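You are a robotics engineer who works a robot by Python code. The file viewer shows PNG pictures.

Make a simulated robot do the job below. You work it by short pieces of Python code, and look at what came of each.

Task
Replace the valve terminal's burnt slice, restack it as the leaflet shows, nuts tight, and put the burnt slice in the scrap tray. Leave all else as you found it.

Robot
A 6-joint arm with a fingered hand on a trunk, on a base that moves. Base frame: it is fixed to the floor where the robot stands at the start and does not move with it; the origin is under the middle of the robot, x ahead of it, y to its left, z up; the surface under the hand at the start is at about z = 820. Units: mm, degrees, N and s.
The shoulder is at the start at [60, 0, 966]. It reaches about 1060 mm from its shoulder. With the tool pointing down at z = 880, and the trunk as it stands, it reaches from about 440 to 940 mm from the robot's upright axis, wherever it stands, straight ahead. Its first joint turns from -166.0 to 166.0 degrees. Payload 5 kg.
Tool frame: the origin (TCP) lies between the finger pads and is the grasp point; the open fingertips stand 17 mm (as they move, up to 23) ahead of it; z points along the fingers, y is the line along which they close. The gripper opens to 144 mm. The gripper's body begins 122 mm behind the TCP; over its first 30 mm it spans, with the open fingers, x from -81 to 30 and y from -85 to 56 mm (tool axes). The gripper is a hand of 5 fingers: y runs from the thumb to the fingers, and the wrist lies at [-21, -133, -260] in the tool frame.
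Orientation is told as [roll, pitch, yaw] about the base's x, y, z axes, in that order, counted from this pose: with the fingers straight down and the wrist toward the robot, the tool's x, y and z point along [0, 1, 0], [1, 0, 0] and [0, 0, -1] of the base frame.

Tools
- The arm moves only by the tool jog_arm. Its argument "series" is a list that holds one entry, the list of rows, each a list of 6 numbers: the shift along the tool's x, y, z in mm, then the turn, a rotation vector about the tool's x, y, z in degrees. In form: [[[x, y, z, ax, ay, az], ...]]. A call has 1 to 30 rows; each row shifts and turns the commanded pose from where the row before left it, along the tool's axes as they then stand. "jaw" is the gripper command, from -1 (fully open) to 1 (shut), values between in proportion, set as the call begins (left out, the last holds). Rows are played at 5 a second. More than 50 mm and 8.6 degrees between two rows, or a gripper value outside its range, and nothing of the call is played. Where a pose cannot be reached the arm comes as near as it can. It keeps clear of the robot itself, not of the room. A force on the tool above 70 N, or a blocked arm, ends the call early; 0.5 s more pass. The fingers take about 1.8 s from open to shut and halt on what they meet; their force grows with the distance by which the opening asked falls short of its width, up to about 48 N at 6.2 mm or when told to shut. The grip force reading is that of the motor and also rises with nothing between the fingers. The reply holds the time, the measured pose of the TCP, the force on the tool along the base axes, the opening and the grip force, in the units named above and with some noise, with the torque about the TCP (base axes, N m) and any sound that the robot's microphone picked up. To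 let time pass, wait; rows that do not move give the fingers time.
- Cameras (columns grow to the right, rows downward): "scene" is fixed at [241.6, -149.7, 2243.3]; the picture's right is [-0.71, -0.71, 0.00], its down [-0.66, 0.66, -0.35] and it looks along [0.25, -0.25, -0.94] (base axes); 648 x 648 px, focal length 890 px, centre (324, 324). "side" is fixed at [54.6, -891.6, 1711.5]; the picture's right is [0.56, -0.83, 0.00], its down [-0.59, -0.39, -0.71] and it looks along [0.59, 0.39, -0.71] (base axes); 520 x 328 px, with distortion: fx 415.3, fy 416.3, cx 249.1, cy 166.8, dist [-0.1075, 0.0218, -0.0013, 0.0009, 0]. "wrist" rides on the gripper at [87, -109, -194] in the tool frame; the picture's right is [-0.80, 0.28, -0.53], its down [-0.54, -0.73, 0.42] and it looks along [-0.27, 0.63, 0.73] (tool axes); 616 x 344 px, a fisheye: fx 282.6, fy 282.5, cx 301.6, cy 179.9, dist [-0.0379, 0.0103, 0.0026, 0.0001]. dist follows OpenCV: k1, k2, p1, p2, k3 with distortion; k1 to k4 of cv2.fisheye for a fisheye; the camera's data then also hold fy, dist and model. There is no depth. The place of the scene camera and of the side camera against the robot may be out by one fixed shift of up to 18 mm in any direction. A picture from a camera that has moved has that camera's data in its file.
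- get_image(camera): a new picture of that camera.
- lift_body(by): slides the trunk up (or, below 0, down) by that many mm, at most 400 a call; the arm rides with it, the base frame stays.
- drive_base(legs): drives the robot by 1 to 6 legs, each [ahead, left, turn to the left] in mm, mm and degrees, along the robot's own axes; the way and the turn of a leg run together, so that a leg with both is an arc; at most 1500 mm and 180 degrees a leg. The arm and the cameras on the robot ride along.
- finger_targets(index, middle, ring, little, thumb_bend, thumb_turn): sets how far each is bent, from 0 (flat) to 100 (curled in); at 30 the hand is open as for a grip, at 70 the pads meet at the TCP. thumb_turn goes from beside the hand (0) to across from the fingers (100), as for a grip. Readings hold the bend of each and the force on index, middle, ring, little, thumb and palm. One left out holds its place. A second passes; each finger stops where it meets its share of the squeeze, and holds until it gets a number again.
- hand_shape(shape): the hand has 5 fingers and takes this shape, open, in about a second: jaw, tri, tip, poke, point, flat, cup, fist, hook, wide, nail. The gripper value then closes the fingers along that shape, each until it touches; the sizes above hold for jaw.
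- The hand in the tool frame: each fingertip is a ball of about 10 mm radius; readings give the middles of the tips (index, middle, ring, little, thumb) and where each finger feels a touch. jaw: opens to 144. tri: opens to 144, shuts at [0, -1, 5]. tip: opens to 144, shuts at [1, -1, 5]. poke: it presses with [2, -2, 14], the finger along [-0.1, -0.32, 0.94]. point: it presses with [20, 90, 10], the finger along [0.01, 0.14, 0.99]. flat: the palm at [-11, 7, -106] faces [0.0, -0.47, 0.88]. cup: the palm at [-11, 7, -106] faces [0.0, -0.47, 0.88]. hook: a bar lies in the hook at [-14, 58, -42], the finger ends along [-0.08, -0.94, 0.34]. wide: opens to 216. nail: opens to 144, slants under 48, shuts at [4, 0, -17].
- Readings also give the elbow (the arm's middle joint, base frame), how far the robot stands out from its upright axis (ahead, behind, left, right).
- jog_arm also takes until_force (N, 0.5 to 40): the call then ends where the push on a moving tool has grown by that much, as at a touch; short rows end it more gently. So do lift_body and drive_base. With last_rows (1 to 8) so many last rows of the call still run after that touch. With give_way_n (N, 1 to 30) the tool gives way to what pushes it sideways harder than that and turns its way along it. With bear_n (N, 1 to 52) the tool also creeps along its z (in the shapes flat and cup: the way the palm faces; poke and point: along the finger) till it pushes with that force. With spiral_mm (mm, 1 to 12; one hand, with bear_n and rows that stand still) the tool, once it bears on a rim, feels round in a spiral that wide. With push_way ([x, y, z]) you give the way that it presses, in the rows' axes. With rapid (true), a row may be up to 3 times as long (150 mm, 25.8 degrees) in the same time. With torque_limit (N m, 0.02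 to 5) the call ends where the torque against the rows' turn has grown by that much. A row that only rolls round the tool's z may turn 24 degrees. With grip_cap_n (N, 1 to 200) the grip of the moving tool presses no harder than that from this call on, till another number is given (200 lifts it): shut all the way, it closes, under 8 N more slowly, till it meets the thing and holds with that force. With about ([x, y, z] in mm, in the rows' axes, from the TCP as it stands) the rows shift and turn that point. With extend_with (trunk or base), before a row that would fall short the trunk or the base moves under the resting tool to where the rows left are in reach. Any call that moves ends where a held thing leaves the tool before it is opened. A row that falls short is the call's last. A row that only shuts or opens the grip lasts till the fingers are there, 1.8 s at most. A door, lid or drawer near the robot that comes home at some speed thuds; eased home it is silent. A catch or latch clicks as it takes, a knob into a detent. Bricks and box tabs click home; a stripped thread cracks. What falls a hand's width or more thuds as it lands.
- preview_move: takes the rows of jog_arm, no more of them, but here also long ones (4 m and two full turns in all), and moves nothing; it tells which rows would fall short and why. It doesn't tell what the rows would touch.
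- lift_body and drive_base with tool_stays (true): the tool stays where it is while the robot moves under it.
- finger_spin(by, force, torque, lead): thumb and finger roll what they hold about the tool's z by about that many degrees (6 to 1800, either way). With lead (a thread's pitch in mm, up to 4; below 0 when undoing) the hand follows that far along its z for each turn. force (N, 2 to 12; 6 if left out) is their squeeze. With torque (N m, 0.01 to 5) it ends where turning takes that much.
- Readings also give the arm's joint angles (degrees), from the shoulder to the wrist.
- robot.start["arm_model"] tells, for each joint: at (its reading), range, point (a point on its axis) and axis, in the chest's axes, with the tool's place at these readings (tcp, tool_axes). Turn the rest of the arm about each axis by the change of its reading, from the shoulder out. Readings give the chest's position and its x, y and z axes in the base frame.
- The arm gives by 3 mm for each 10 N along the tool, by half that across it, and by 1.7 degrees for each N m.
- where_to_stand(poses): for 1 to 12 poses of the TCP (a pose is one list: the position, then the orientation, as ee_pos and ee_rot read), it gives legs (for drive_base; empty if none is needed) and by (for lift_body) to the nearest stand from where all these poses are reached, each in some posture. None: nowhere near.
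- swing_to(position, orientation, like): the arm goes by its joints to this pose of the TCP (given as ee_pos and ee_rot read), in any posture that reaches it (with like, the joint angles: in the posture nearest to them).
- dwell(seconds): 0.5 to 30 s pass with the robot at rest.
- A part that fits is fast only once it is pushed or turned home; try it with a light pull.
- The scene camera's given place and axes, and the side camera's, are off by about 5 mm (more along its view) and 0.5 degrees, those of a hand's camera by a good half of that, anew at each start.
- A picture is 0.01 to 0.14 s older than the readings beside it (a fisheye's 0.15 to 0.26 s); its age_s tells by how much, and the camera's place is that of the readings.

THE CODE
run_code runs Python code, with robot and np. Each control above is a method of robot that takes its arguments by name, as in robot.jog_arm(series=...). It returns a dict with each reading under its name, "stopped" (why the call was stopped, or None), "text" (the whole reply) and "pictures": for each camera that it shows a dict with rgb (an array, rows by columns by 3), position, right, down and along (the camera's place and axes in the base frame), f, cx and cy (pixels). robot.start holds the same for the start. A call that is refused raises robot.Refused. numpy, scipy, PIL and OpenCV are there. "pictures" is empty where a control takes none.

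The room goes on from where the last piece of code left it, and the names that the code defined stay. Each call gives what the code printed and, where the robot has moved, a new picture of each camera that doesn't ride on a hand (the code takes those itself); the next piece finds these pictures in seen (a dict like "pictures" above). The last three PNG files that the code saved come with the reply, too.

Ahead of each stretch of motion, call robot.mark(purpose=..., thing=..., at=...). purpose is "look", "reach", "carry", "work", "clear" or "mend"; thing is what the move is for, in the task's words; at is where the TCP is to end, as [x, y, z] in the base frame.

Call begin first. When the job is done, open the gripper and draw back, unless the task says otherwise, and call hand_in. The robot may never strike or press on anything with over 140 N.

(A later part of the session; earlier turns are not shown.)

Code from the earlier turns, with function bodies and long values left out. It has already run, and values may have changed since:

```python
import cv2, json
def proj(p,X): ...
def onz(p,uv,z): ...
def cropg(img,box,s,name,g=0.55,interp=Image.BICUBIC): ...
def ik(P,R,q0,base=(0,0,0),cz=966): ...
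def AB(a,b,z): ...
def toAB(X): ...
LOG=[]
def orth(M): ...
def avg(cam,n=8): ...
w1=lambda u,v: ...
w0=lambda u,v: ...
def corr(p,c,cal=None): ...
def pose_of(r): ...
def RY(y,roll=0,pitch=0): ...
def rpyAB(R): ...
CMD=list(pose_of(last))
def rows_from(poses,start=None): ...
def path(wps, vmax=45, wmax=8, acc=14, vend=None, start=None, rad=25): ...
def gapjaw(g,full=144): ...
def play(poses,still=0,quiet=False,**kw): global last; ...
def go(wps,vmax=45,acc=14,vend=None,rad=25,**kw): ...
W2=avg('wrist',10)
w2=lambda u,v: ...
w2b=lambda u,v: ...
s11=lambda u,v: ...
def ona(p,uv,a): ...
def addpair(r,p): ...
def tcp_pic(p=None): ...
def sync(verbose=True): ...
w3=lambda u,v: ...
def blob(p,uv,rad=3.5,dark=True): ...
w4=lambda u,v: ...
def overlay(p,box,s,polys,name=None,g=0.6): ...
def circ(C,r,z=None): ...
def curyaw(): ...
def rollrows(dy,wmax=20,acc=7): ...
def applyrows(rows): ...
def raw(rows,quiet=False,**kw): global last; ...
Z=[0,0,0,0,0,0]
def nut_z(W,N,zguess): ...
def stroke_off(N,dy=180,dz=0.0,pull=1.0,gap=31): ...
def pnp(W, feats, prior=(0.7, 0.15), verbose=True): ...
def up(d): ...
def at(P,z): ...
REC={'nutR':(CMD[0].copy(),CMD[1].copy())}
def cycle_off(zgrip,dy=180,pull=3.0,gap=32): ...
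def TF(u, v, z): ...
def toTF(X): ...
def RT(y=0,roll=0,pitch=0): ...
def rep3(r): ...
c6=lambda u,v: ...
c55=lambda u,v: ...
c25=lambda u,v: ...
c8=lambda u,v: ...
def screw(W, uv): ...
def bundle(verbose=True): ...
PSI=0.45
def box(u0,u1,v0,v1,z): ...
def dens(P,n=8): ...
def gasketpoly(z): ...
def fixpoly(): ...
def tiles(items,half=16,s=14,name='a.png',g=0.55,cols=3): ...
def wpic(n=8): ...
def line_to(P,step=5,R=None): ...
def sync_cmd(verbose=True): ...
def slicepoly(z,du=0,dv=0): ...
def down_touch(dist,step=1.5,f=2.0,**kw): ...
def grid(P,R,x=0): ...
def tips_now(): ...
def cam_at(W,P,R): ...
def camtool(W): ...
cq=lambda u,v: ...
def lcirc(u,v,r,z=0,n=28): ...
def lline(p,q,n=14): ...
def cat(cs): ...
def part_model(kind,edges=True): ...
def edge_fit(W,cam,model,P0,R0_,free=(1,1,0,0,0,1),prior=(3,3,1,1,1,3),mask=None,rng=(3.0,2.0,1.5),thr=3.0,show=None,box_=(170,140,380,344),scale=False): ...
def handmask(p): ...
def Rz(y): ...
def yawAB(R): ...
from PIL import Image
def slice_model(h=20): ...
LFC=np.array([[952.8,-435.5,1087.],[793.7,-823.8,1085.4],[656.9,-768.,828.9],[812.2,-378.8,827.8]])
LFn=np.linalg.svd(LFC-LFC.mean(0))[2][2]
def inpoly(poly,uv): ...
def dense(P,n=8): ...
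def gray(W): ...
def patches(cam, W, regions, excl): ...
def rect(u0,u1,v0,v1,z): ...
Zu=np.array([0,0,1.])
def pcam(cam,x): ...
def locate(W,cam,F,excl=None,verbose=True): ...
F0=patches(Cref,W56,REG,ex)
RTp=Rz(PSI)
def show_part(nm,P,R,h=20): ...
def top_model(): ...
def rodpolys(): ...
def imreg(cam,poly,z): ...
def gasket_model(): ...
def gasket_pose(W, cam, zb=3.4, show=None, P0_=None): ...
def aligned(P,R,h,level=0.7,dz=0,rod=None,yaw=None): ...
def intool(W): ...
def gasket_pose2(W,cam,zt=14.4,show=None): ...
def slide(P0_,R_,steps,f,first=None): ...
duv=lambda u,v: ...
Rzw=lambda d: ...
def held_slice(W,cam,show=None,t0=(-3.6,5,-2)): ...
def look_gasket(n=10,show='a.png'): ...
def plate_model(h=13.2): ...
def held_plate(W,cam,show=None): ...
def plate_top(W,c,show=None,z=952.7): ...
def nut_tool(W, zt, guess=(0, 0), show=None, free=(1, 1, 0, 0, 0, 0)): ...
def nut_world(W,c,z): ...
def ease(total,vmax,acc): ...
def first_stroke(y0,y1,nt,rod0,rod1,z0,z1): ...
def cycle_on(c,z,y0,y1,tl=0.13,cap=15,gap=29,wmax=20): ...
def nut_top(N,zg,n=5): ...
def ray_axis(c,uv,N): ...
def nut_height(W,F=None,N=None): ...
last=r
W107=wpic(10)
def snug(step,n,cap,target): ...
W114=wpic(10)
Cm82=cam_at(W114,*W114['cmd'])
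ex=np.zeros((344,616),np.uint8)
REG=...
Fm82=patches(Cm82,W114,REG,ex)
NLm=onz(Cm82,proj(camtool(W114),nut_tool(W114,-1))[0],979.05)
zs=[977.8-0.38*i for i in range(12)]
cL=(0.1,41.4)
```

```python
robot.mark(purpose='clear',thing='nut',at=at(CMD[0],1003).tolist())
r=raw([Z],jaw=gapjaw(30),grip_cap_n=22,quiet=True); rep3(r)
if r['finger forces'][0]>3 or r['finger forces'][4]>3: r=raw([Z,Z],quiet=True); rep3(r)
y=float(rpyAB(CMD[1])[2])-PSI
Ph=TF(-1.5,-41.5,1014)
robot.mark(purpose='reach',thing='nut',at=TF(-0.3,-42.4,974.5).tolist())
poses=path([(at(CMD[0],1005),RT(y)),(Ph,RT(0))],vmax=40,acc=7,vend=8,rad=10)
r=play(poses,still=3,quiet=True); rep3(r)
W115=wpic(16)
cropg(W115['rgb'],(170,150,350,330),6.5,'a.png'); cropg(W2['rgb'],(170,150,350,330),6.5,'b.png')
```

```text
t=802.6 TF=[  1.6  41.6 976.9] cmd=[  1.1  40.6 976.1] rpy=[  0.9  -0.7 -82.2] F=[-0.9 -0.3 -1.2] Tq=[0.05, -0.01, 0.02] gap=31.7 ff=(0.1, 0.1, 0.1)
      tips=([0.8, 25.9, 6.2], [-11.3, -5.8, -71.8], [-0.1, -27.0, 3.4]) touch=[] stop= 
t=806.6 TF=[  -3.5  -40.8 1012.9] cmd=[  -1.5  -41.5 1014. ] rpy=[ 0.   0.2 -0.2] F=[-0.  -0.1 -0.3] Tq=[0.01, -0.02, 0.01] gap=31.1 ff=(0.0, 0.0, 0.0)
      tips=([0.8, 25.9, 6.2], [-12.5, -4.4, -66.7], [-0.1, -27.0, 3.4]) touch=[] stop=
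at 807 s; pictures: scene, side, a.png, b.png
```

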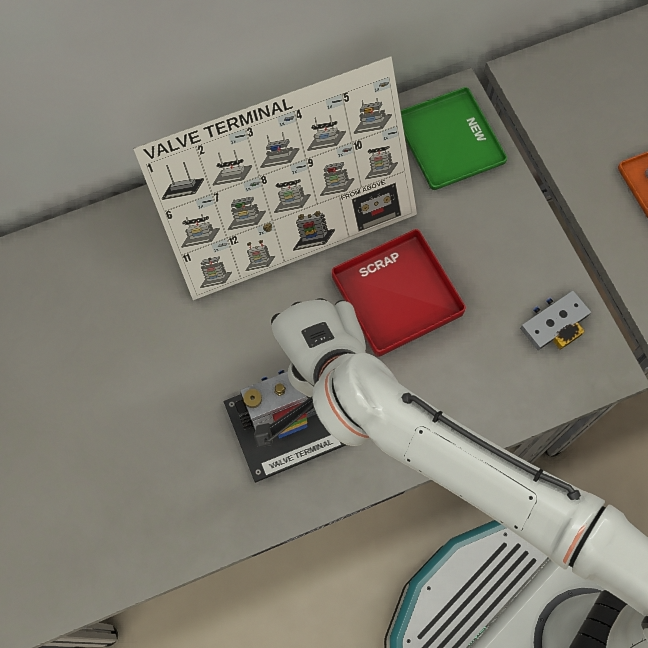

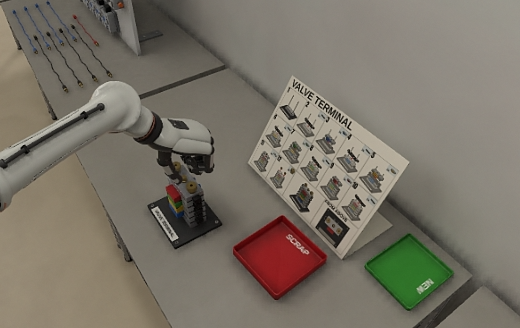

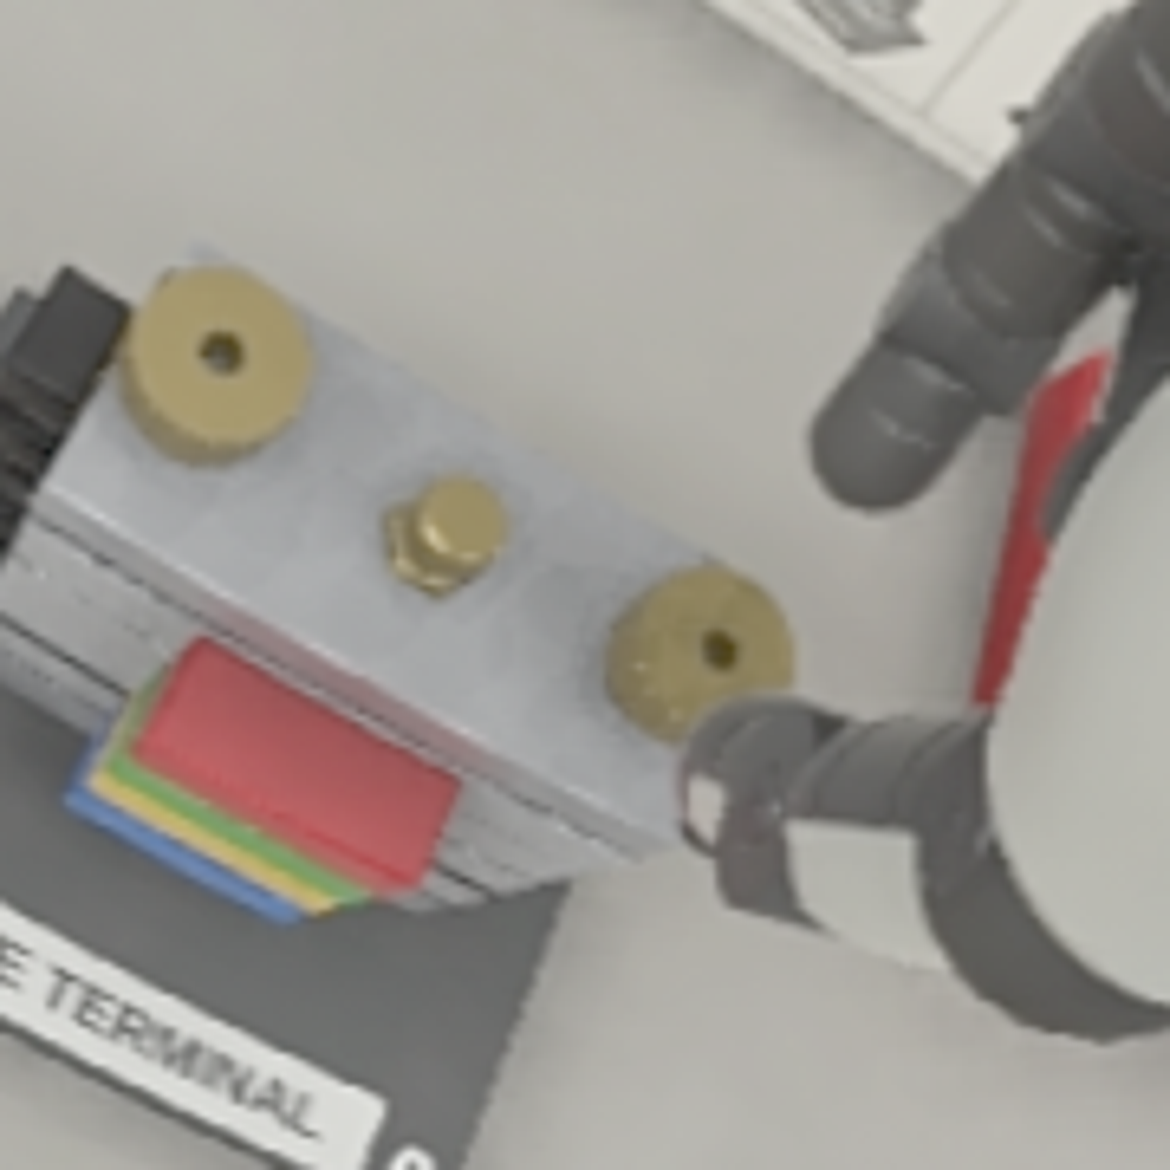

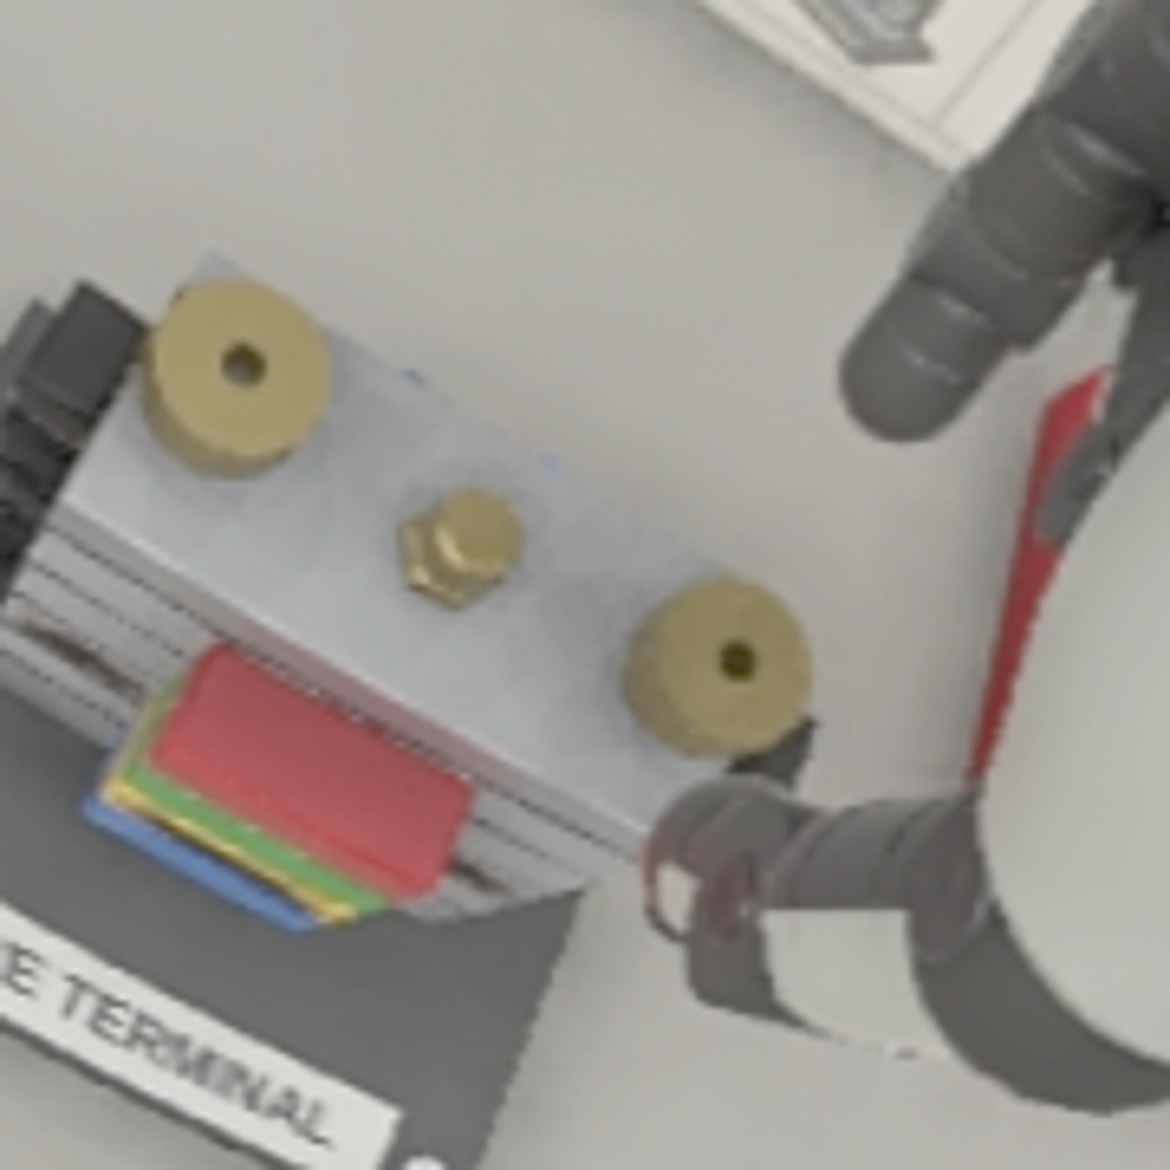

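```python
C2=locate2(W2,corr(W2,'wrist'),F0); C115=locate2(W115,cam_at(W115,*CMD),F0)
def top_fit(W,c,P0_,r,inner=None,arc=None,free=(1,1,0,0,0,0)):
    cs=[lcirc(0,0,r,0,48)]+([lcirc(0,0,inner,0,16)] if inner else [])
    X,Tn,g=cat(cs)
    P,R,info=edge_fit(W,c,(X,Tn,g),P0_,RTp,free=free,thr=2.0,rng=(2.5,1.5,1.2)); return P,info
res={}
for nm,W_,c in (('before',W2,C2),('now',W115,C115)):
    o=[]
    for v,z,r_,inn in ((42.6,975,12.5,3),(-41.5,975,12.5,3),(0.5,969,7,None)):
        uv=blob(W_,proj(c,TF(-0.2,v,z))[0],4.5) if inn else None
        P,info=top_fit(W_,c,TF(-0.2,v,z) if uv is None else onz(c,uv,z),r_,inn); o.append(P)
        print(nm,v,'ring',np.round(toTF(P),2).tolist(),'hole',np.round(toTF(onz(c,uv,z)),2).tolist() if inn else '',info['n'],info['mad'])
    res[nm]=o
    mm=cat([lline((-24,-45,0),(-24,55,0),30),lline((24,-25,0),(24,35,0),20),lline((-22,55,0),(-4,55,0),8)])
    P,R,info=edge_fit(W_,c,mm,TF(0,0.5,952.7),RTp,free=(1,1,0,0,0,1),thr=1.2); show_part(nm+' plate',P,R,0)
for i,nm in enumerate(('left','right')):
    print(nm,'height now on the old axis',ray_axis(C115,proj(C115,res['now'][i])[0],res['before'][i]))
```

```text
locate n 57 med 0.04 dP [0.78, 1.26] -1.75 dR [-0.21, -0.12, 0.26] sd [0.1, 0.08, 0.31, 0.04, 0.05, 0.02]
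locate n 54 med 0.06 dP [-1.58, 1.68] -0.83 dR [-0.02, 0.13, -0.45] sd [0.11, 0.08, 0.32, 0.04, 0.06, 0.02]
before 42.6 ring [-0.4, 43.13, 975.0] hole [-0.18, 43.05, 975.0] 50 0.15
before -41.5 ring [-0.21, -40.87, 975.0] hole [-0.03, -40.78, 975.0] 57 0.13
before 0.5 ring [-0.34, 1.01, 969.0] hole  43 0.21
before plate top [0.25, 1.24, 952.7] rot [0.0, 0.0, 0.27] botL [0.04, 43.24, 952.7] botR [0.45, -40.75, 952.7]
now 42.6 ring [-0.45, 43.23, 975.0] hole [-0.33, 43.12, 975.0] 53 0.15
now -41.5 ring [-0.35, -40.42, 975.0] hole [-0.21, -40.77, 975.0] 56 0.15
now 0.5 ring [0.29, 1.11, 969.0] hole  47 0.25
now plate top [0.56, 0.86, 952.7] rot [0.0, 0.0, 0.16] botL [0.44, 42.86, 952.7] botR [0.68, -41.14, 952.7]
left height now on the old axis (974.87, -0.1)
right height now on the old axis (974.36, -0.27)
at 807 s; pictures: none, as the robot has not moved
```

```python
Pn=TF(-0.4,-42.4,974.6)
r=play(path([(Pn,RT(0))],vmax=9,acc=3,vend=1.5),quiet=True,jaw=gapjaw(38)); rep3(r)
W116=wpic(4); nt=nut_tool(W116,0); print(np.round(nt,2))
if abs(nt[0])<2.2 and abs(nt[1])<3:
    robot.mark(purpose='work',thing='nut',at=Pn.tolist())
    r=raw([Z],jaw=1,grip_cap_n=22,quiet=True); rep3(r)
    if r['finger forces'][4]<12: r=raw([Z,Z],quiet=True); rep3(r)
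    r=raw([[0,0,0,0,0,a] for a in [2,3]+[3.5]*12]+[Z,Z],torque_limit=0.25,quiet=True); rep3(r)
```

```text
t=808.3 TF=[ -1.3 -42.8 973.4] cmd=[ -0.4 -42.4 974.6] rpy=[ 0.   0.3 -0.3] F=[ 0.1  0.1 -0.3] Tq=[-0.02, -0.01, -0.02] gap=37.0 ff=(0.0, 0.0, 0.1)
      tips=([-0.4, 28.1, 6.3], [-12.5, -4.4, -66.7], [0.4, -30.3, 4.0]) touch=[] stop= 
[0.1 2.4 0. ]
t=809.8 TF=[ -1.2 -43.  972.4] cmd=[ -0.4 -42.4 974.6] rpy=[-0.1  0.1 -0.3] F=[0.9 0.3 0.1] Tq=[-0.03, -0.08, -0.04] gap=20.0 ff=(21.1, 0.1, 18.7)
      tips=([1.1, 20.1, 6.4], [-13.3, -5.2, -76.2], [1.3, -20.4, 3.6]) touch=[[1.3, 13.5, 6.4], [-1.3, -11.9, 4.3]] stop= 
t=812.9 TF=[ -1.4 -43.5 972.5] cmd=[ -1.4 -43.5 972.5] rpy=[  0.6  -0.5 -36.1] F=[ 1.  -2.5 -1.4] Tq=[-0.02, -0.03, 0.26] gap=20.2 ff=(23.6, 0.0, 22.3)
      tips=([3.6, 18.5, 6.1], [-12.1, -2.7, -82.6], [-2.9, -18.7, 3.0]) touch=[[1.3, 12.9, 5.6], [-0.4, -10.9, 2.9]] stop=stopped in row 12: the torque grew by the amount asked; the commanded
at 813 s; pictures: scene, side
```

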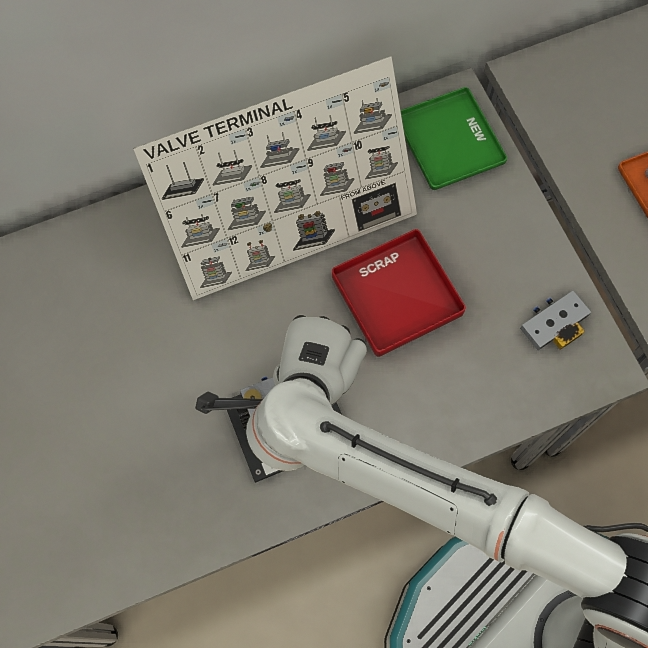

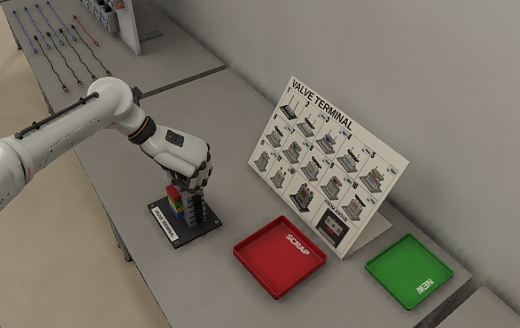

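```python
keys=set()
for r_ in LOG: keys|=set(r_.keys())
print(keys-set(robot.start.keys()))
print([(r_['time'],l) for r_ in LOG for l in r_['text'].split('\n') if any(w in l.lower() for w in ('sound','crack','thud','click','microphone','heard'))])
CMD[:]=pose_of(last); sync_cmd(); print(toTF(CMD[0]),rpyAB(CMD[1]))
S=avg('scene',10); Sc=corr(S,'scene')
Pb0=REC['burnt'][0]+REC['burnt'][1]@np.array([-3.6,5,0])
P,R,info=edge_fit(S,Sc,part_model('slice'),at(Pb0,840.7),Rz(12.9),free=(1,1,0,0,0,1),thr=2,rng=(2.5,1.5),box_=(500,270,620,370),show='a.png')
print(np.round(toTF(Pb0),1),np.round(toTF(P),1),yawAB(R),info)
rim=[onz(Sc,((u+.5)/2-.5,(v+.5)/2-.5),845) for u,v in ((664,538),(836,459),(931,613),(757,706))]; print(np.round([toTF(p) for p in rim],0), np.round(toTF(np.mean(rim,0)),1))
cropg(S['rgb'],(320,215,480,365),7,'b.png')
```

```text
{'stopped in row 9', 'stopped in row 15', 'stopped in row 22', 'stopped in row 13', 'touch', 'stopped in row 10', 'stopped in row 8', 'stopped in row 16', 'mean force', 'stopped in row 21', "joints allow a turn about the tool's z of", 'stopped in row 17', 'stopped in row 12', 'stopped in row 6', 'stopped in row 7'}
[]
cmd offset [0.67, 1.58, 0.88] sd [0.63, 0.67, 0.4]
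[ -0.7 -41.9 973.4] [  0.6  -0.5 -36.1]
[ -28.9 -479.5  837.3] [ -30.  -479.2  840.7] 12.168578817468072 {'n': 160, 'mad': 0.05, 'bias': [0.19, 0.23, 0.13, 0.1, 0.14, -0.01, 0.01, -0.04], 'd': [-0.92, 0.51, -0.73]}
[[ 196. -167.  845.]
 [ 207. -333.  845.]
 [  47. -347.  845.]
 [  28. -179.  845.]] [ 119.5 -256.5  845. ]
at 813 s; pictures: scene, side, a.png, b.png
```

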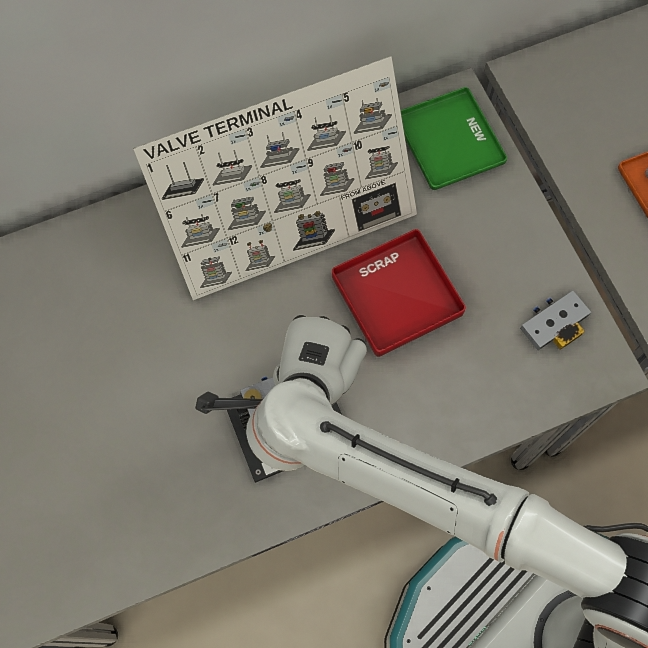

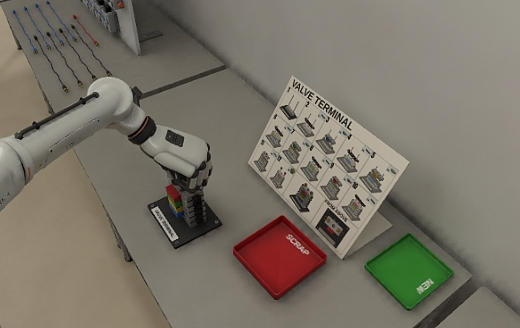

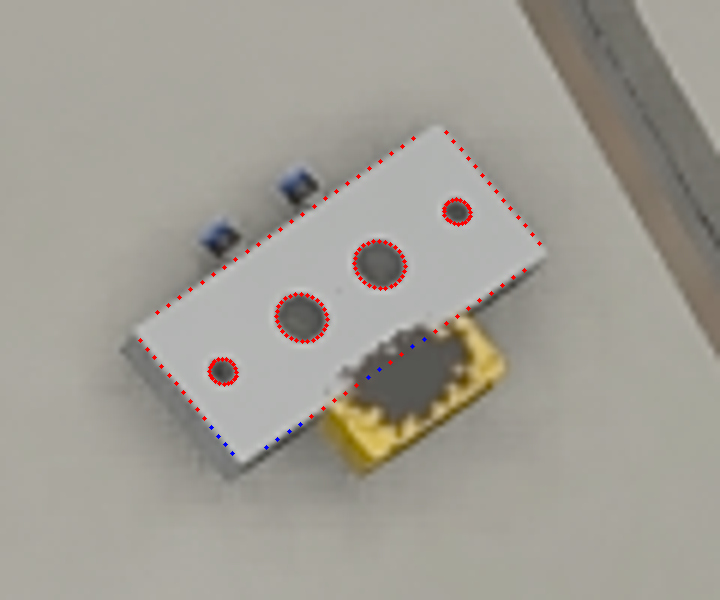

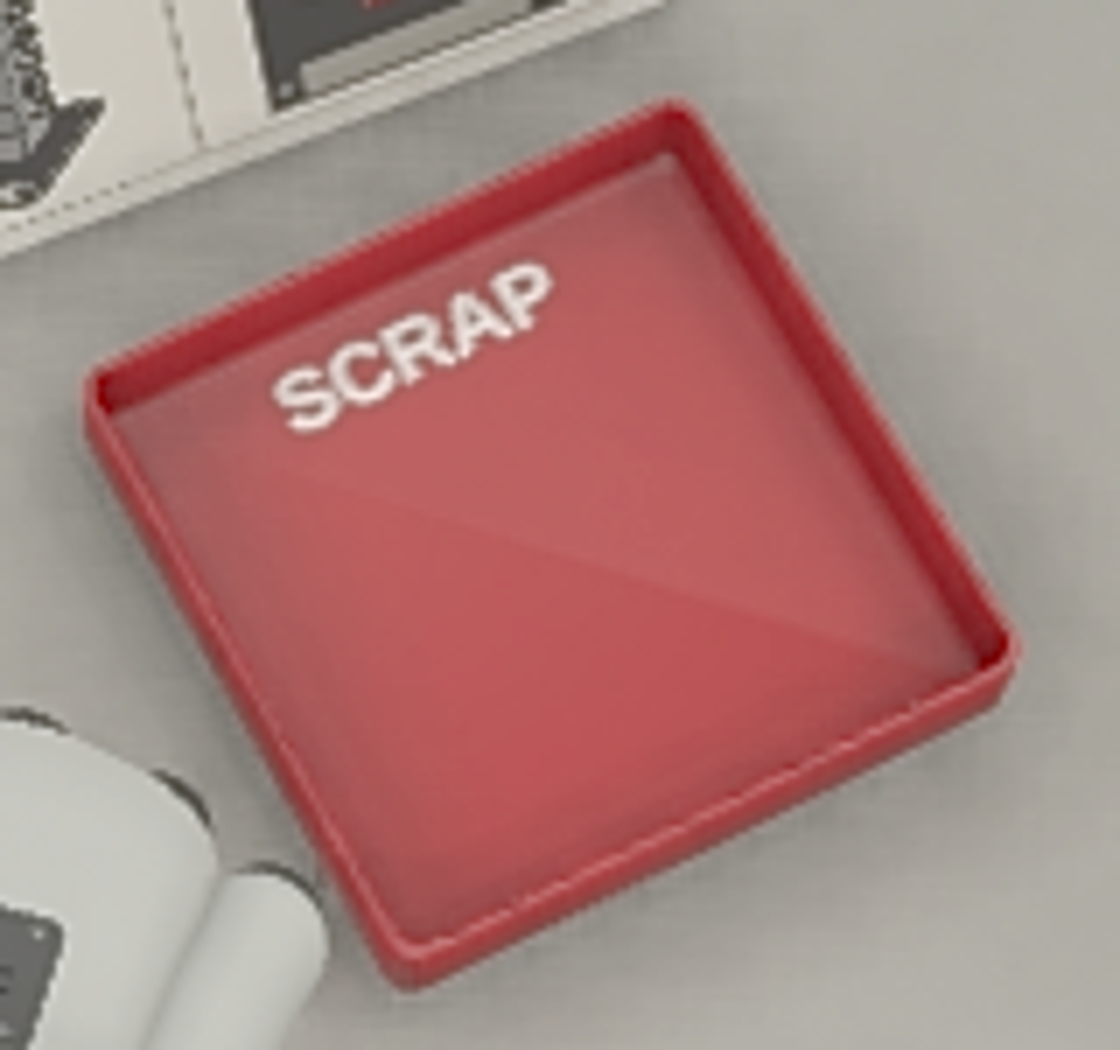

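```python
r=snug(5,2,24,0.36)
```

```text
813.7 yaw [  0.6  -0.1 -41. ] Tz [0.34] ff 25.3 23.1 [0.5, 19.4, 6.3] [-1.1, -20.3, 3.6] [-0.8, 13.6, 4.2] [1.1, -12.2, 3.7] [ 1.7 -1.2  0. ] None {}
814.6 yaw [  0.8  -0.3 -45.9] Tz [0.4] ff 26.4 24.2 [0.5, 19.4, 6.3] [0.6, -20.3, 4.5] [-0.4, 13.7, 5.3] [2.3, -12.5, 3.8] [ 1.4 -2.   1.4] None {}
at 815 s; pictures: scene, side
```

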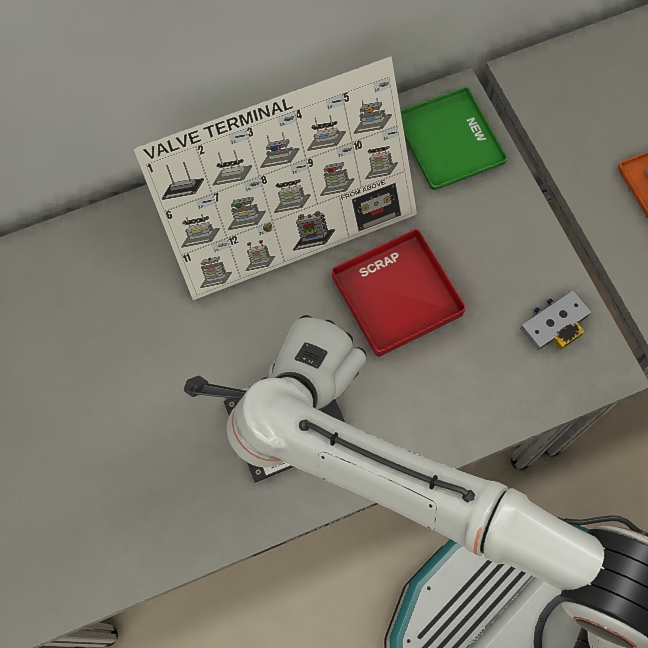

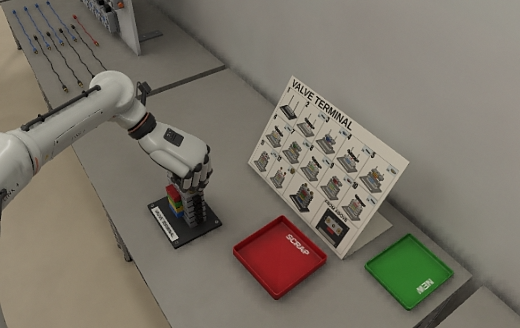

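```python
r=raw([Z],jaw=gapjaw(30),quiet=True); rep3(r)
if r['finger forces'][0]>1 or r['finger forces'][4]>1: r=raw([Z,Z],quiet=True); rep3(r)
r=raw([Z],jaw=1,grip_cap_n=24,quiet=True); rep3(r)
if r['finger forces'][4]<18: r=raw([Z,Z],quiet=True); rep3(r)
r=snug(6,4,24,0.33)
```

```text
t=816.1 TF=[ -1.1 -42.4 973.5] cmd=[ -0.7 -41.9 973.4] rpy=[  0.5  -0.3 -46.5] F=[ 0.6 -0.7  0.6] Tq=[-0.01, -0.01, -0.04] gap=31.3 ff=(0.0, 0.0, 0.0)
      tips=([0.4, 26.2, 5.9], [-12.7, -4.9, -73.0], [0.4, -26.2, 4.8]) touch=[] stop= 
t=817.4 TF=[  0.5 -42.5 974.1] cmd=[ -0.7 -41.9 973.4] rpy=[  0.4  -0.4 -46.4] F=[ 1.1 -0.7  0.2] Tq=[-0.02, -0.06, 0.08] gap=17.2 ff=(24.5, 0.0, 21.8)
      tips=([1.0, 18.6, 5.1], [-11.7, -5.0, -73.7], [-0.8, -19.4, 3.8]) touch=[[-1.5, 13.5, 5.6], [1.1, -12.2, 4.0]] stop= 
818.4 yaw [  0.3  -0.2 -52.1] Tz [0.25] ff 27.5 24.4 [1.0, 18.6, 5.1] [-2.3, -20.6, 4.5] [-0.7, 12.5, 5.1] [0.1, -12.8, 4.3] [ 4.9  1.5 -0.2] None {}
819.3 yaw [  0.5  -0.1 -58.5] Tz [0.0] ff 23.3 22.3 [-1.0, 18.3, 6.5] [-1.1, -19.8, 4.2] [3.3, 13.4, 6.9] [0.7, -13.4, 3.6] [ 0.5 -1.4  0.5] None {}
820.2 yaw [  0.5   0.  -64.6] Tz [0.07] ff 23.1 22.5 [0.7, 19.0, 6.2] [-1.1, -19.8, 4.2] [1.9, 12.3, 5.5] [-0.4, -12.5, 3.0] [-3.3 -4.  -0.2] None {}
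821.1 yaw [  0.5   0.  -70.3] Tz [0.07] ff 23.3 23.4 [0.7, 19.0, 6.2] [-2.7, -20.6, 4.1] [0.2, 11.6, 6.6] [-2.4, -12.0, 3.9] [-3.9 -2.3  0.7] None {}
at 821 s; pictures: scene, side
```

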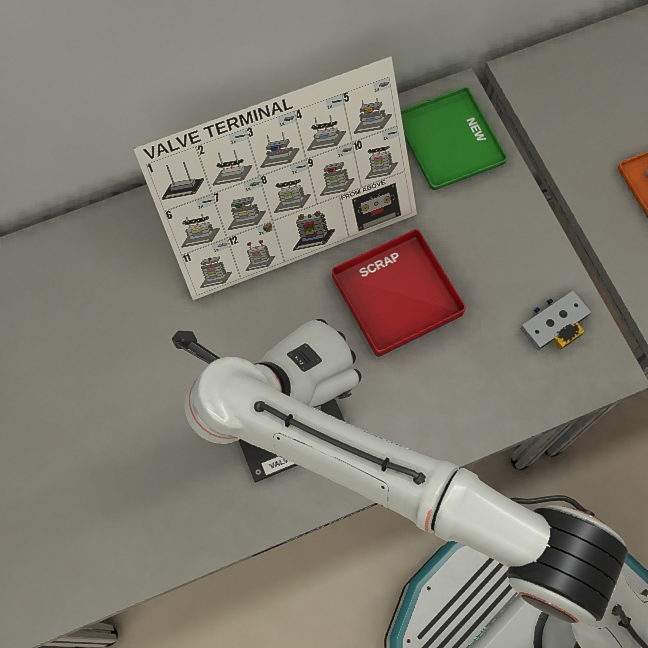

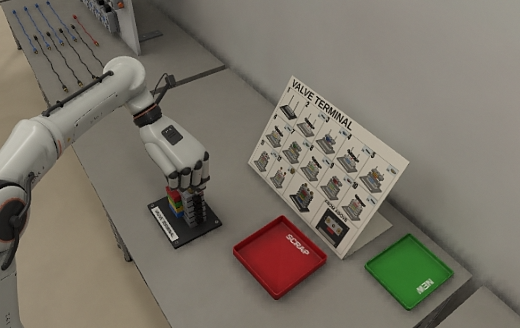

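```python
for r_ in LOG[-5:]:
    print({k:v for k,v in r_.items() if k in ('time','force','mean force','wrist_torque','finger_gap','grasp_force','bend','finger forces','touch') or k not in robot.start})
print(LOG[-3]['text'])
W117=wpic(12); print(nut_height(W117), nut_height(W107))
o=Image.new('RGB',(1400,770))
o.paste(cropg(W107['rgb'],(235,190,335,300),7,None),(0,0)); o.paste(cropg(W117['rgb'],(235,190,335,300),7,None),(700,0)); o.save('a.png')
```

```text
{'time': 817.4, 'force': [2.2, -1.8, -1.1], 'mean force': [0.75, -1.12, 0.21], 'wrist_torque': [-0.04, -0.05, 0.08], 'finger_gap': 17.2, 'grasp_force': 24.2, 'bend': [64.0, 96.0, 98.0, 100.0, 65.0, 100.0], 'finger forces': [24.5, 0.0, 0.0, 0.1, 21.8, 0.0], 'touch': [[-1.5, 13.5, 5.6], None, None, None, [1.1, -12.2, 4.0]], "joints allow a turn about the tool's z of": [60.0, -180.0]}
{'time': 818.4, 'force': [5.4, 0.1, 0.1], 'mean force': [5.07, -0.53, -0.23], 'wrist_torque': [-0.07, -0.04, 0.25], 'finger_gap': 16.6, 'grasp_force': 24.2, 'bend': [64.0, 100.0, 100.0, 100.0, 65.0, 100.0], 'finger forces': [27.5, 0.0, 0.0, 0.1, 24.4, 0.0], 'touch': [[-0.7, 12.5, 5.1], None, None, None, [0.1, -12.8, 4.3]], "joints allow a turn about the tool's z of": [60.0, -190.0]}
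{'time': 819.3, 'force': [-4.0, -2.0, -1.0], 'mean force': [-0.12, -1.5, 0.51], 'wrist_torque': [-0.12, 0.05, 0.0], 'finger_gap': 16.6, 'grasp_force': 23.8, 'bend': [64.0, 100.0, 100.0, 100.0, 65.0, 100.0], 'finger forces': [23.3, 0.0, 0.1, 0.0, 22.3, 0.0], 'touch': [[3.3, 13.4, 6.9], None, None, None, [0.7, -13.4, 3.6]], "joints allow a turn about the tool's z of": [50.0, -200.0]}
{'time': 820.2, 'force': [-4.7, -2.1, -1.0], 'mean force': [-4.64, -2.42, -0.16], 'wrist_torque': [-0.07, 0.0, 0.07], 'finger_gap': 16.6, 'grasp_force': 24.1, 'bend': [64.0, 100.0, 100.0, 100.0, 65.0, 100.0], 'finger forces': [23.1, 0.0, 0.0, 0.0, 22.5, 0.1], 'touch': [[1.9, 12.3, 5.5], None, None, None, [-0.4, -12.5, 3.0]], "joints allow a turn about the tool's z of": [50.0, -200.0]}
{'time': 821.1, 'force': [-4.4, -1.6, 0.2], 'mean force': [-4.52, -0.63, 0.72], 'wrist_torque': [-0.07, 0.02, 0.07], 'finger_gap': 16.5, 'grasp_force': 23.7, 'bend': [64.0, 100.0, 100.0, 100.0, 65.0, 100.0], 'finger forces': [23.3, 0.0, 0.1, 0.1, 23.4, 0.1], 'touch': [[0.2, 11.6, 6.6], None, None, None, [-2.4, -12.0, 3.9]], "joints allow a turn about the tool's z of": [40.0, -210.0]}
time: 819.3
ee_pos: [543.2, -392.3, 973.5]
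ee_rot: [0.5, -0.1, -81.2]
force: [-4.0, -2.0, -1.0]
mean force: [-0.12, -1.5, 0.51]
wrist_torque: [-0.12, 0.05, 0.0]
finger_gap: 16.6
grasp_force: 23.8
shape: tip
bend: [64.0, 100.0, 100.0, 100.0, 65.0, 100.0]
finger forces: [23.3, 0.0, 0.1, 0.0, 22.3, 0.0]
fingertips: [[-1.0, 18.3, 6.5], [-12.1, -3.4, -83.9], [-35.5, -6.8, -92.4], [-52.4, -6.4, -99.8], [-1.1, -19.8, 4.2]]
touch: [[3.3, 13.4, 6.9], -, -, -, [0.7, -13.4, 3.6]]
joint angles: [-18.3, 17.2, 0.0, 86.4, -68.2, 101.5, 74.3]
elbow: [111.6, -390.0, 1291.9]
joints allow a turn about the tool's z of: [50.0, -200.0]
trunk travel left (down, up): [-375.0, 215.0]
robot x, y, heading: [-84.0, -432.3, -0.5]
stands out: [710.0, 319.0, 319.0, 319.0]
chest position: [-81.8, -433.3, 966.8]
chest axes: [[1.0, -0.0046, -0.0007], [0.0046, 1.0, -0.0005], [0.0007, 0.0005, 1.0]]
locate n 70 med 0.1 dP [-1.75, -0.44] -1.04 dR [0.24, 0.56, -0.32] sd [0.11, 0.09, 0.25, 0.03, 0.05, 0.01]
locate n 77 med 0.11 dP [-0.21, 0.4] -0.42 dR [0.05, 0.4, -0.1] sd [0.1, 0.08, 0.19, 0.02, 0.04, 0.01]
(975.79, 0.33) (975.79, 0.17)
at 821 s; pictures: a.png
```

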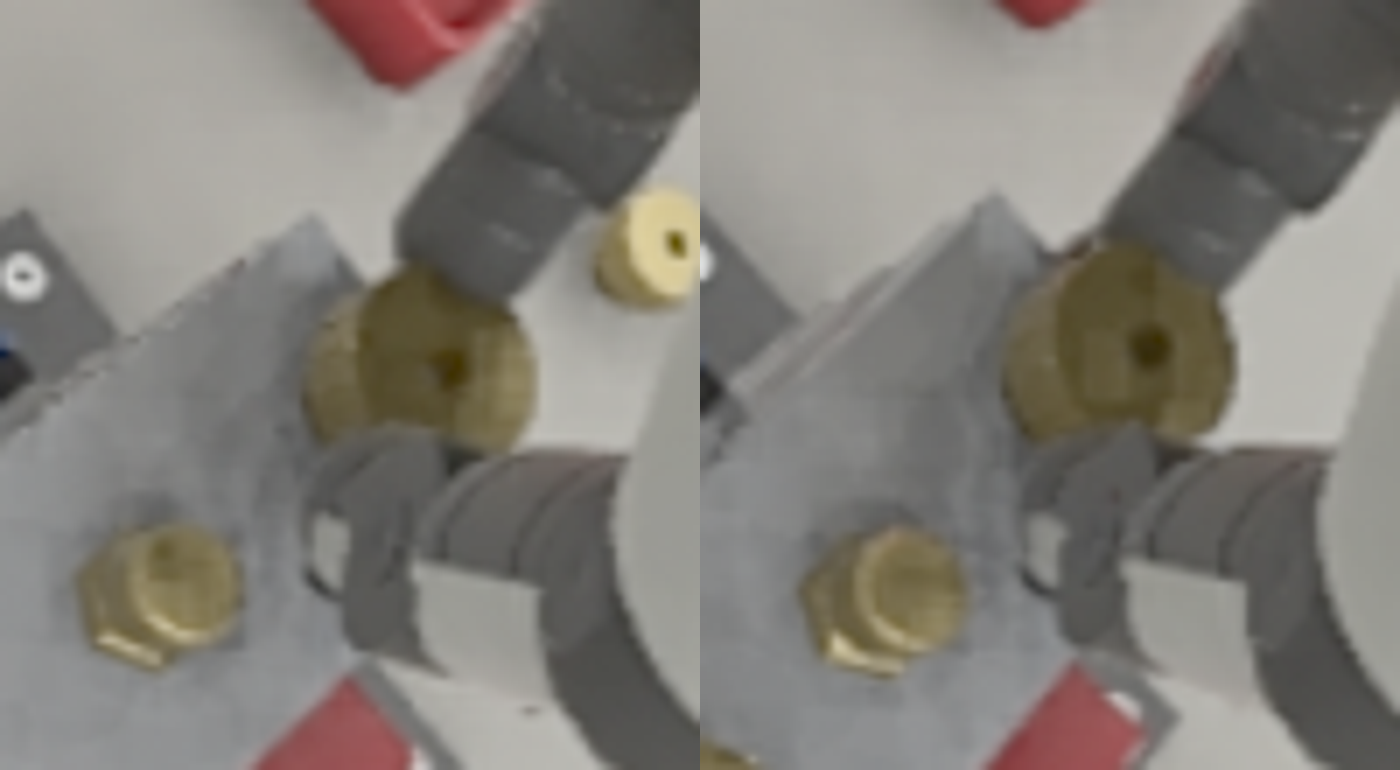

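```python
robot.mark(purpose='work',thing='nut',at=TF(-0.3,-42.4,974).tolist())
y=float(rpyAB(CMD[1])[2])-PSI
r=raw([Z]+rows_from([(TF(-0.4,-42.4,974.2),RT(y))])+rollrows(40-y,wmax=24,acc=9),jaw=gapjaw(31),quiet=True); rep3(r)
P0_=CMD[0].copy()
r=raw([Z,Z]+[[0,0,0,0,0,a] for a in [2,3]+[4]*23]+[Z,Z],jaw=1,grip_cap_n=20,torque_limit=0.22,quiet=True); rep3(r); print(r['text'][-120:])
```

```text
t=825.0 TF=[ -0.  -43.4 974. ] cmd=[ -0.4 -42.4 974.2] rpy=[-0.1  0.1 39.9] F=[ 0.9 -1.3 -0.7] Tq=[0.04, -0.0, 0.0] gap=31.3 ff=(0.0, 0.0, 0.1)
      tips=([0.0, 26.5, 5.7], [-12.1, -5.5, -66.5], [0.4, -27.2, 4.2]) touch=[] stop= 
t=829.2 TF=[  0.7 -43.2 975.1] cmd=[  0.7 -43.2 975.1] rpy=[ 0.1  0.2 -1.5] F=[ 1.4 -1.5 -0.5] Tq=[-0.03, -0.05, 0.21] gap=19.7 ff=(20.0, 0.0, 18.7)
      tips=([1.5, 18.5, 4.9], [-11.4, -3.1, -84.8], [-2.8, -20.9, 2.9]) touch=[[-0.4, 11.5, 6.3], [-0.4, -13.2, 2.9]] stop=stopped in row 14: the torque grew by the amount asked; the commanded  
0.0009, 0.0004, 1.0]]
stopped in row 14: the torque grew by the amount asked; the commanded pose is now the measured one
at 829 s; pictures: scene, side
```

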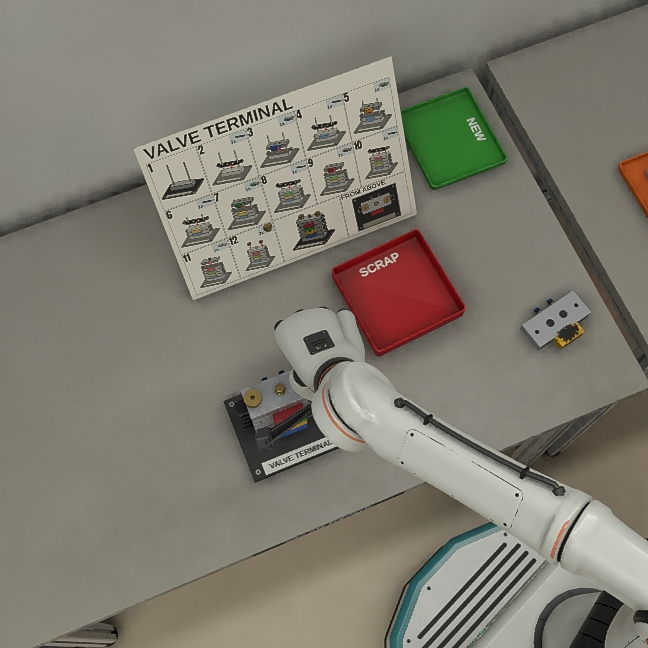

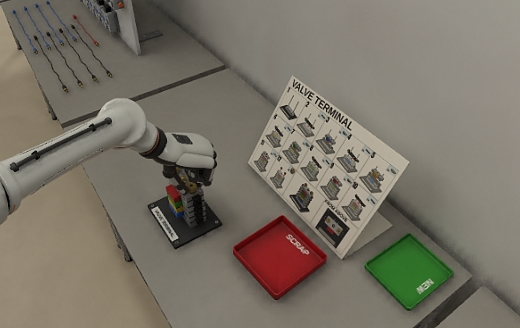

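```python
CMD[:]=pose_of(last); sync_cmd()
r=raw([[0,0,0,0,0,3]]*5+[Z,Z],torque_limit=0.12,quiet=True); rep3(r)
```

```text
cmd offset [-0.42, 0.96, -1.52] sd [0.38, 0.48, 0.46]
t=830.5 TF=[  0.6 -43.  975.1] cmd=[  0.6 -43.  975.1] rpy=[ 0.3 -0.2 -8.5] F=[ 0.2 -0.9  0.1] Tq=[0.03, 0.01, 0.35] gap=20.3 ff=(22.0, 0.0, 21.9)
      tips=([2.3, 18.0, 6.0], [-11.4, -3.1, -84.8], [-2.0, -20.9, 3.4]) touch=[[-0.3, 12.5, 6.2], [0.1, -12.5, 3.8]] stop=stopped in row 4: the torque grew by the amount asked; the commanded p
at 830 s; pictures: scene, side
```

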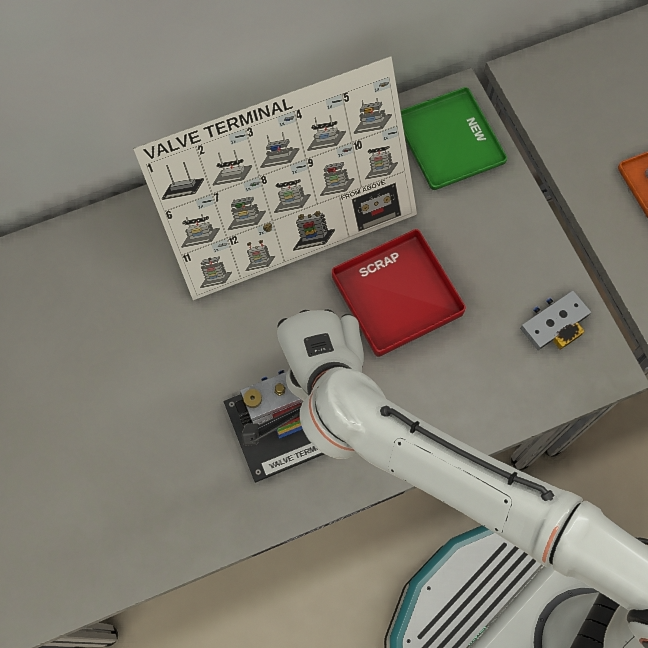

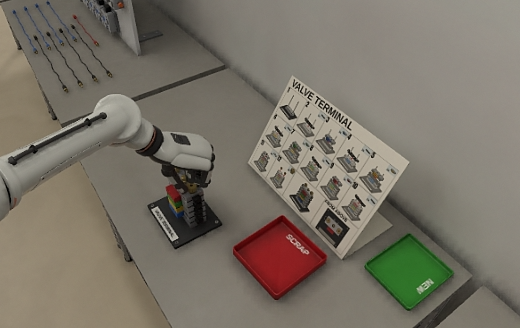

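```python
CMD[:]=pose_of(last); sync_cmd()
robot.mark(purpose='clear',thing='nut',at=at(CMD[0],1000).tolist())
r=raw([Z],jaw=gapjaw(38),quiet=True); rep3(r)
if r['finger forces'][0]>1 or r['finger forces'][4]>1: r=raw([Z,Z],quiet=True); rep3(r)
y=float(rpyAB(CMD[1])[2])-PSI
Pn=TF(0.1,41.7,974.3)
robot.mark(purpose='reach',thing='nut',at=Pn.tolist())
poses=path([(at(CMD[0],1004),RT(y)),(at(Pn,1004),RT(25)),(Pn,RT(25))],vmax=22,acc=5,vend=1.5,rad=9)
print(len(poses),[np.round(toTF(p)).tolist() for p,_ in poses])
r=play(poses,still=1,quiet=True); rep3(r)
W118=wpic(5); nt=nut_tool(W118,-0.5,show='a.png'); print(np.round(nt,2))
```

```text
cmd offset [-0.2, 0.56, -1.23] sd [0.4, 0.48, 0.59]
t=832.0 TF=[  0.7 -42.8 975.2] cmd=[  0.4 -42.4 973.9] rpy=[ 0.3 -0.1 -9. ] F=[-0.  -0.2 -0.1] Tq=[0.01, 0.0, 0.0] gap=39.4 ff=(0.1, 0.0, 0.1)
      tips=([0.0, 29.1, 6.4], [-11.7, -4.1, -72.5], [-0.7, -30.0, 3.9]) touch=[] stop= 
12 [[0.0, -42.0, 978.0], [0.0, -42.0, 987.0], [0.0, -42.0, 1000.0], [0.0, -30.0, 1004.0], [0.0, -12.0, 1004.0], [0.0, 5.0, 1004.0], [0.0, 23.0, 1004.0], [0.0, 39.0, 1003.0], [0.0, 42.0, 992.0], [0.0, 42.0, 981.0], [0.0, 42.0, 976.0], [0.0, 42.0, 974.0]]
t=834.9 TF=[ -0.2  40.  975.9] cmd=[  0.1  41.7 974.3] rpy=[ 0.1  0.2 24.6] F=[ 0.5  0.6 -0.7] Tq=[0.02, 0.01, -0.02] gap=39.4 ff=(0.0, 0.0, 0.0)
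      tips=([0.0, 29.1, 6.4], [-12.0, -5.5, -67.2], [-0.2, -29.9, 4.5]) touch=[] stop= 
[ 1.6 -0.5 -0.5]
at 835 s; pictures: scene, side, a.png
```

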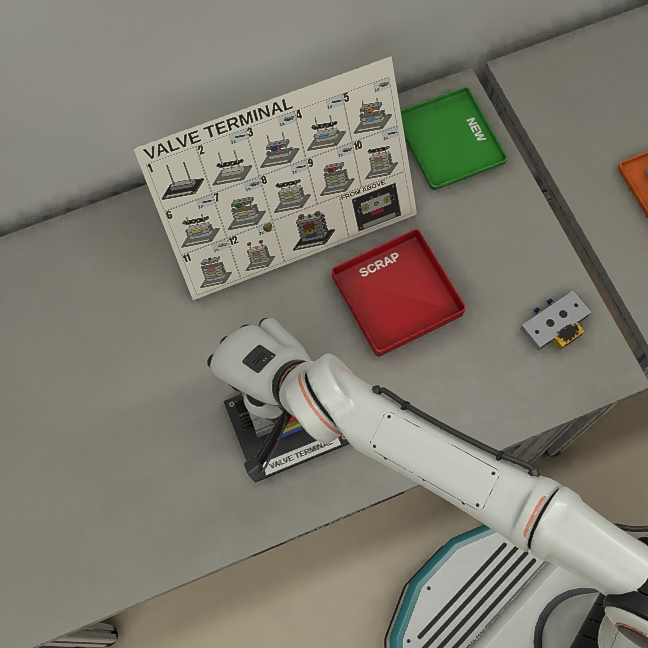

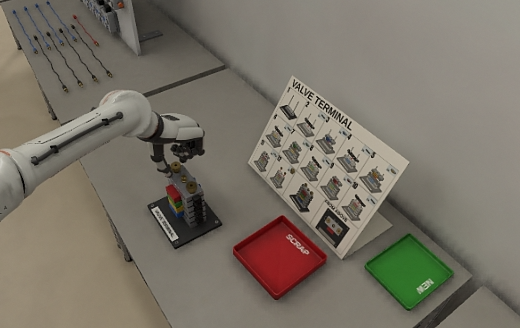

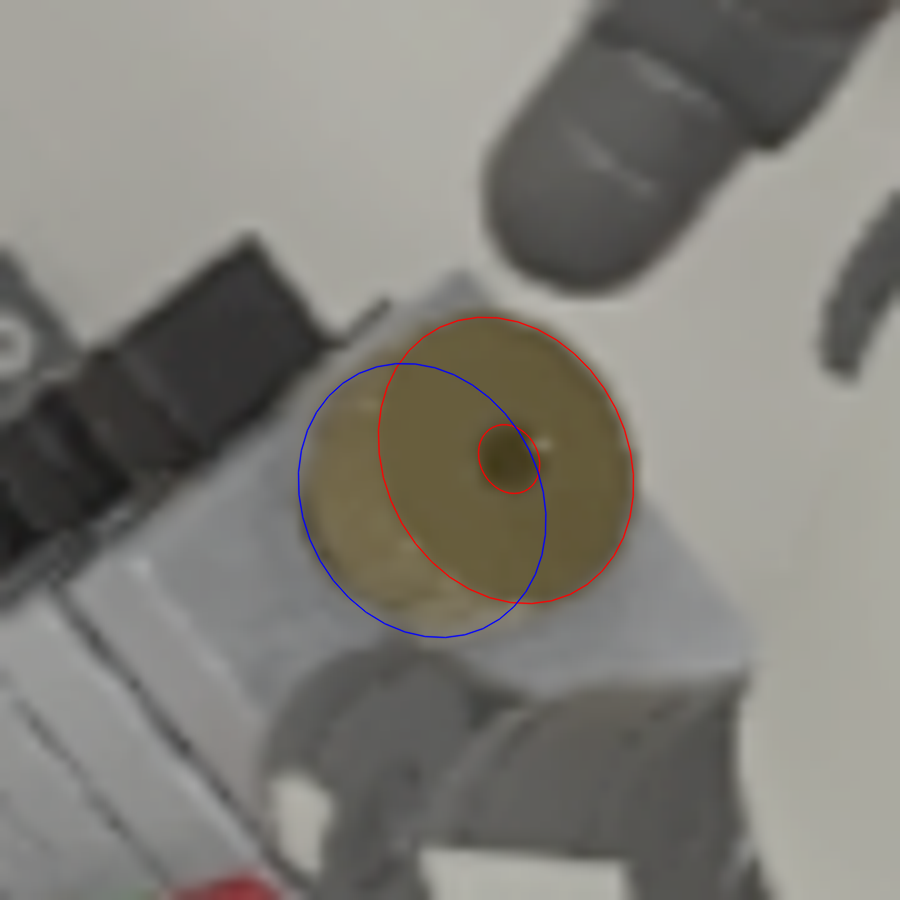

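```python
robot.mark(purpose='work',thing='nut',at=Pn.tolist())
r=raw([[0.7,0,0.6,0,0,0],Z,Z,Z]+[[0,0,0,0,0,a] for a in [2,3]+[3.5]*22]+[Z,Z],jaw=1,grip_cap_n=20,torque_limit=0.27,quiet=True); rep3(r); print(r['text'][-120:])
```

```text
t=839.0 TF=[  1.6  43.4 973.4] cmd=[  1.6  43.4 973.4] rpy=[-0.1  0.   5. ] F=[ 1.   0.7 -1.5] Tq=[-0.0, 0.01, 0.27] gap=20.1 ff=(20.3, 0.0, 20.2)
      tips=([2.3, 16.7, 5.0], [-12.5, -3.3, -83.0], [-4.2, -21.7, 3.8]) touch=[[-0.2, 11.0, 5.3], [-1.7, -13.8, 4.3]] stop=stopped in row 11: the torque grew by the amount asked; the commanded  
[0.001, 0.0007, 1.0]]
stopped in row 11: the torque grew by the amount asked; the commanded pose is now the measured one
at 839 s; pictures: scene, side
```

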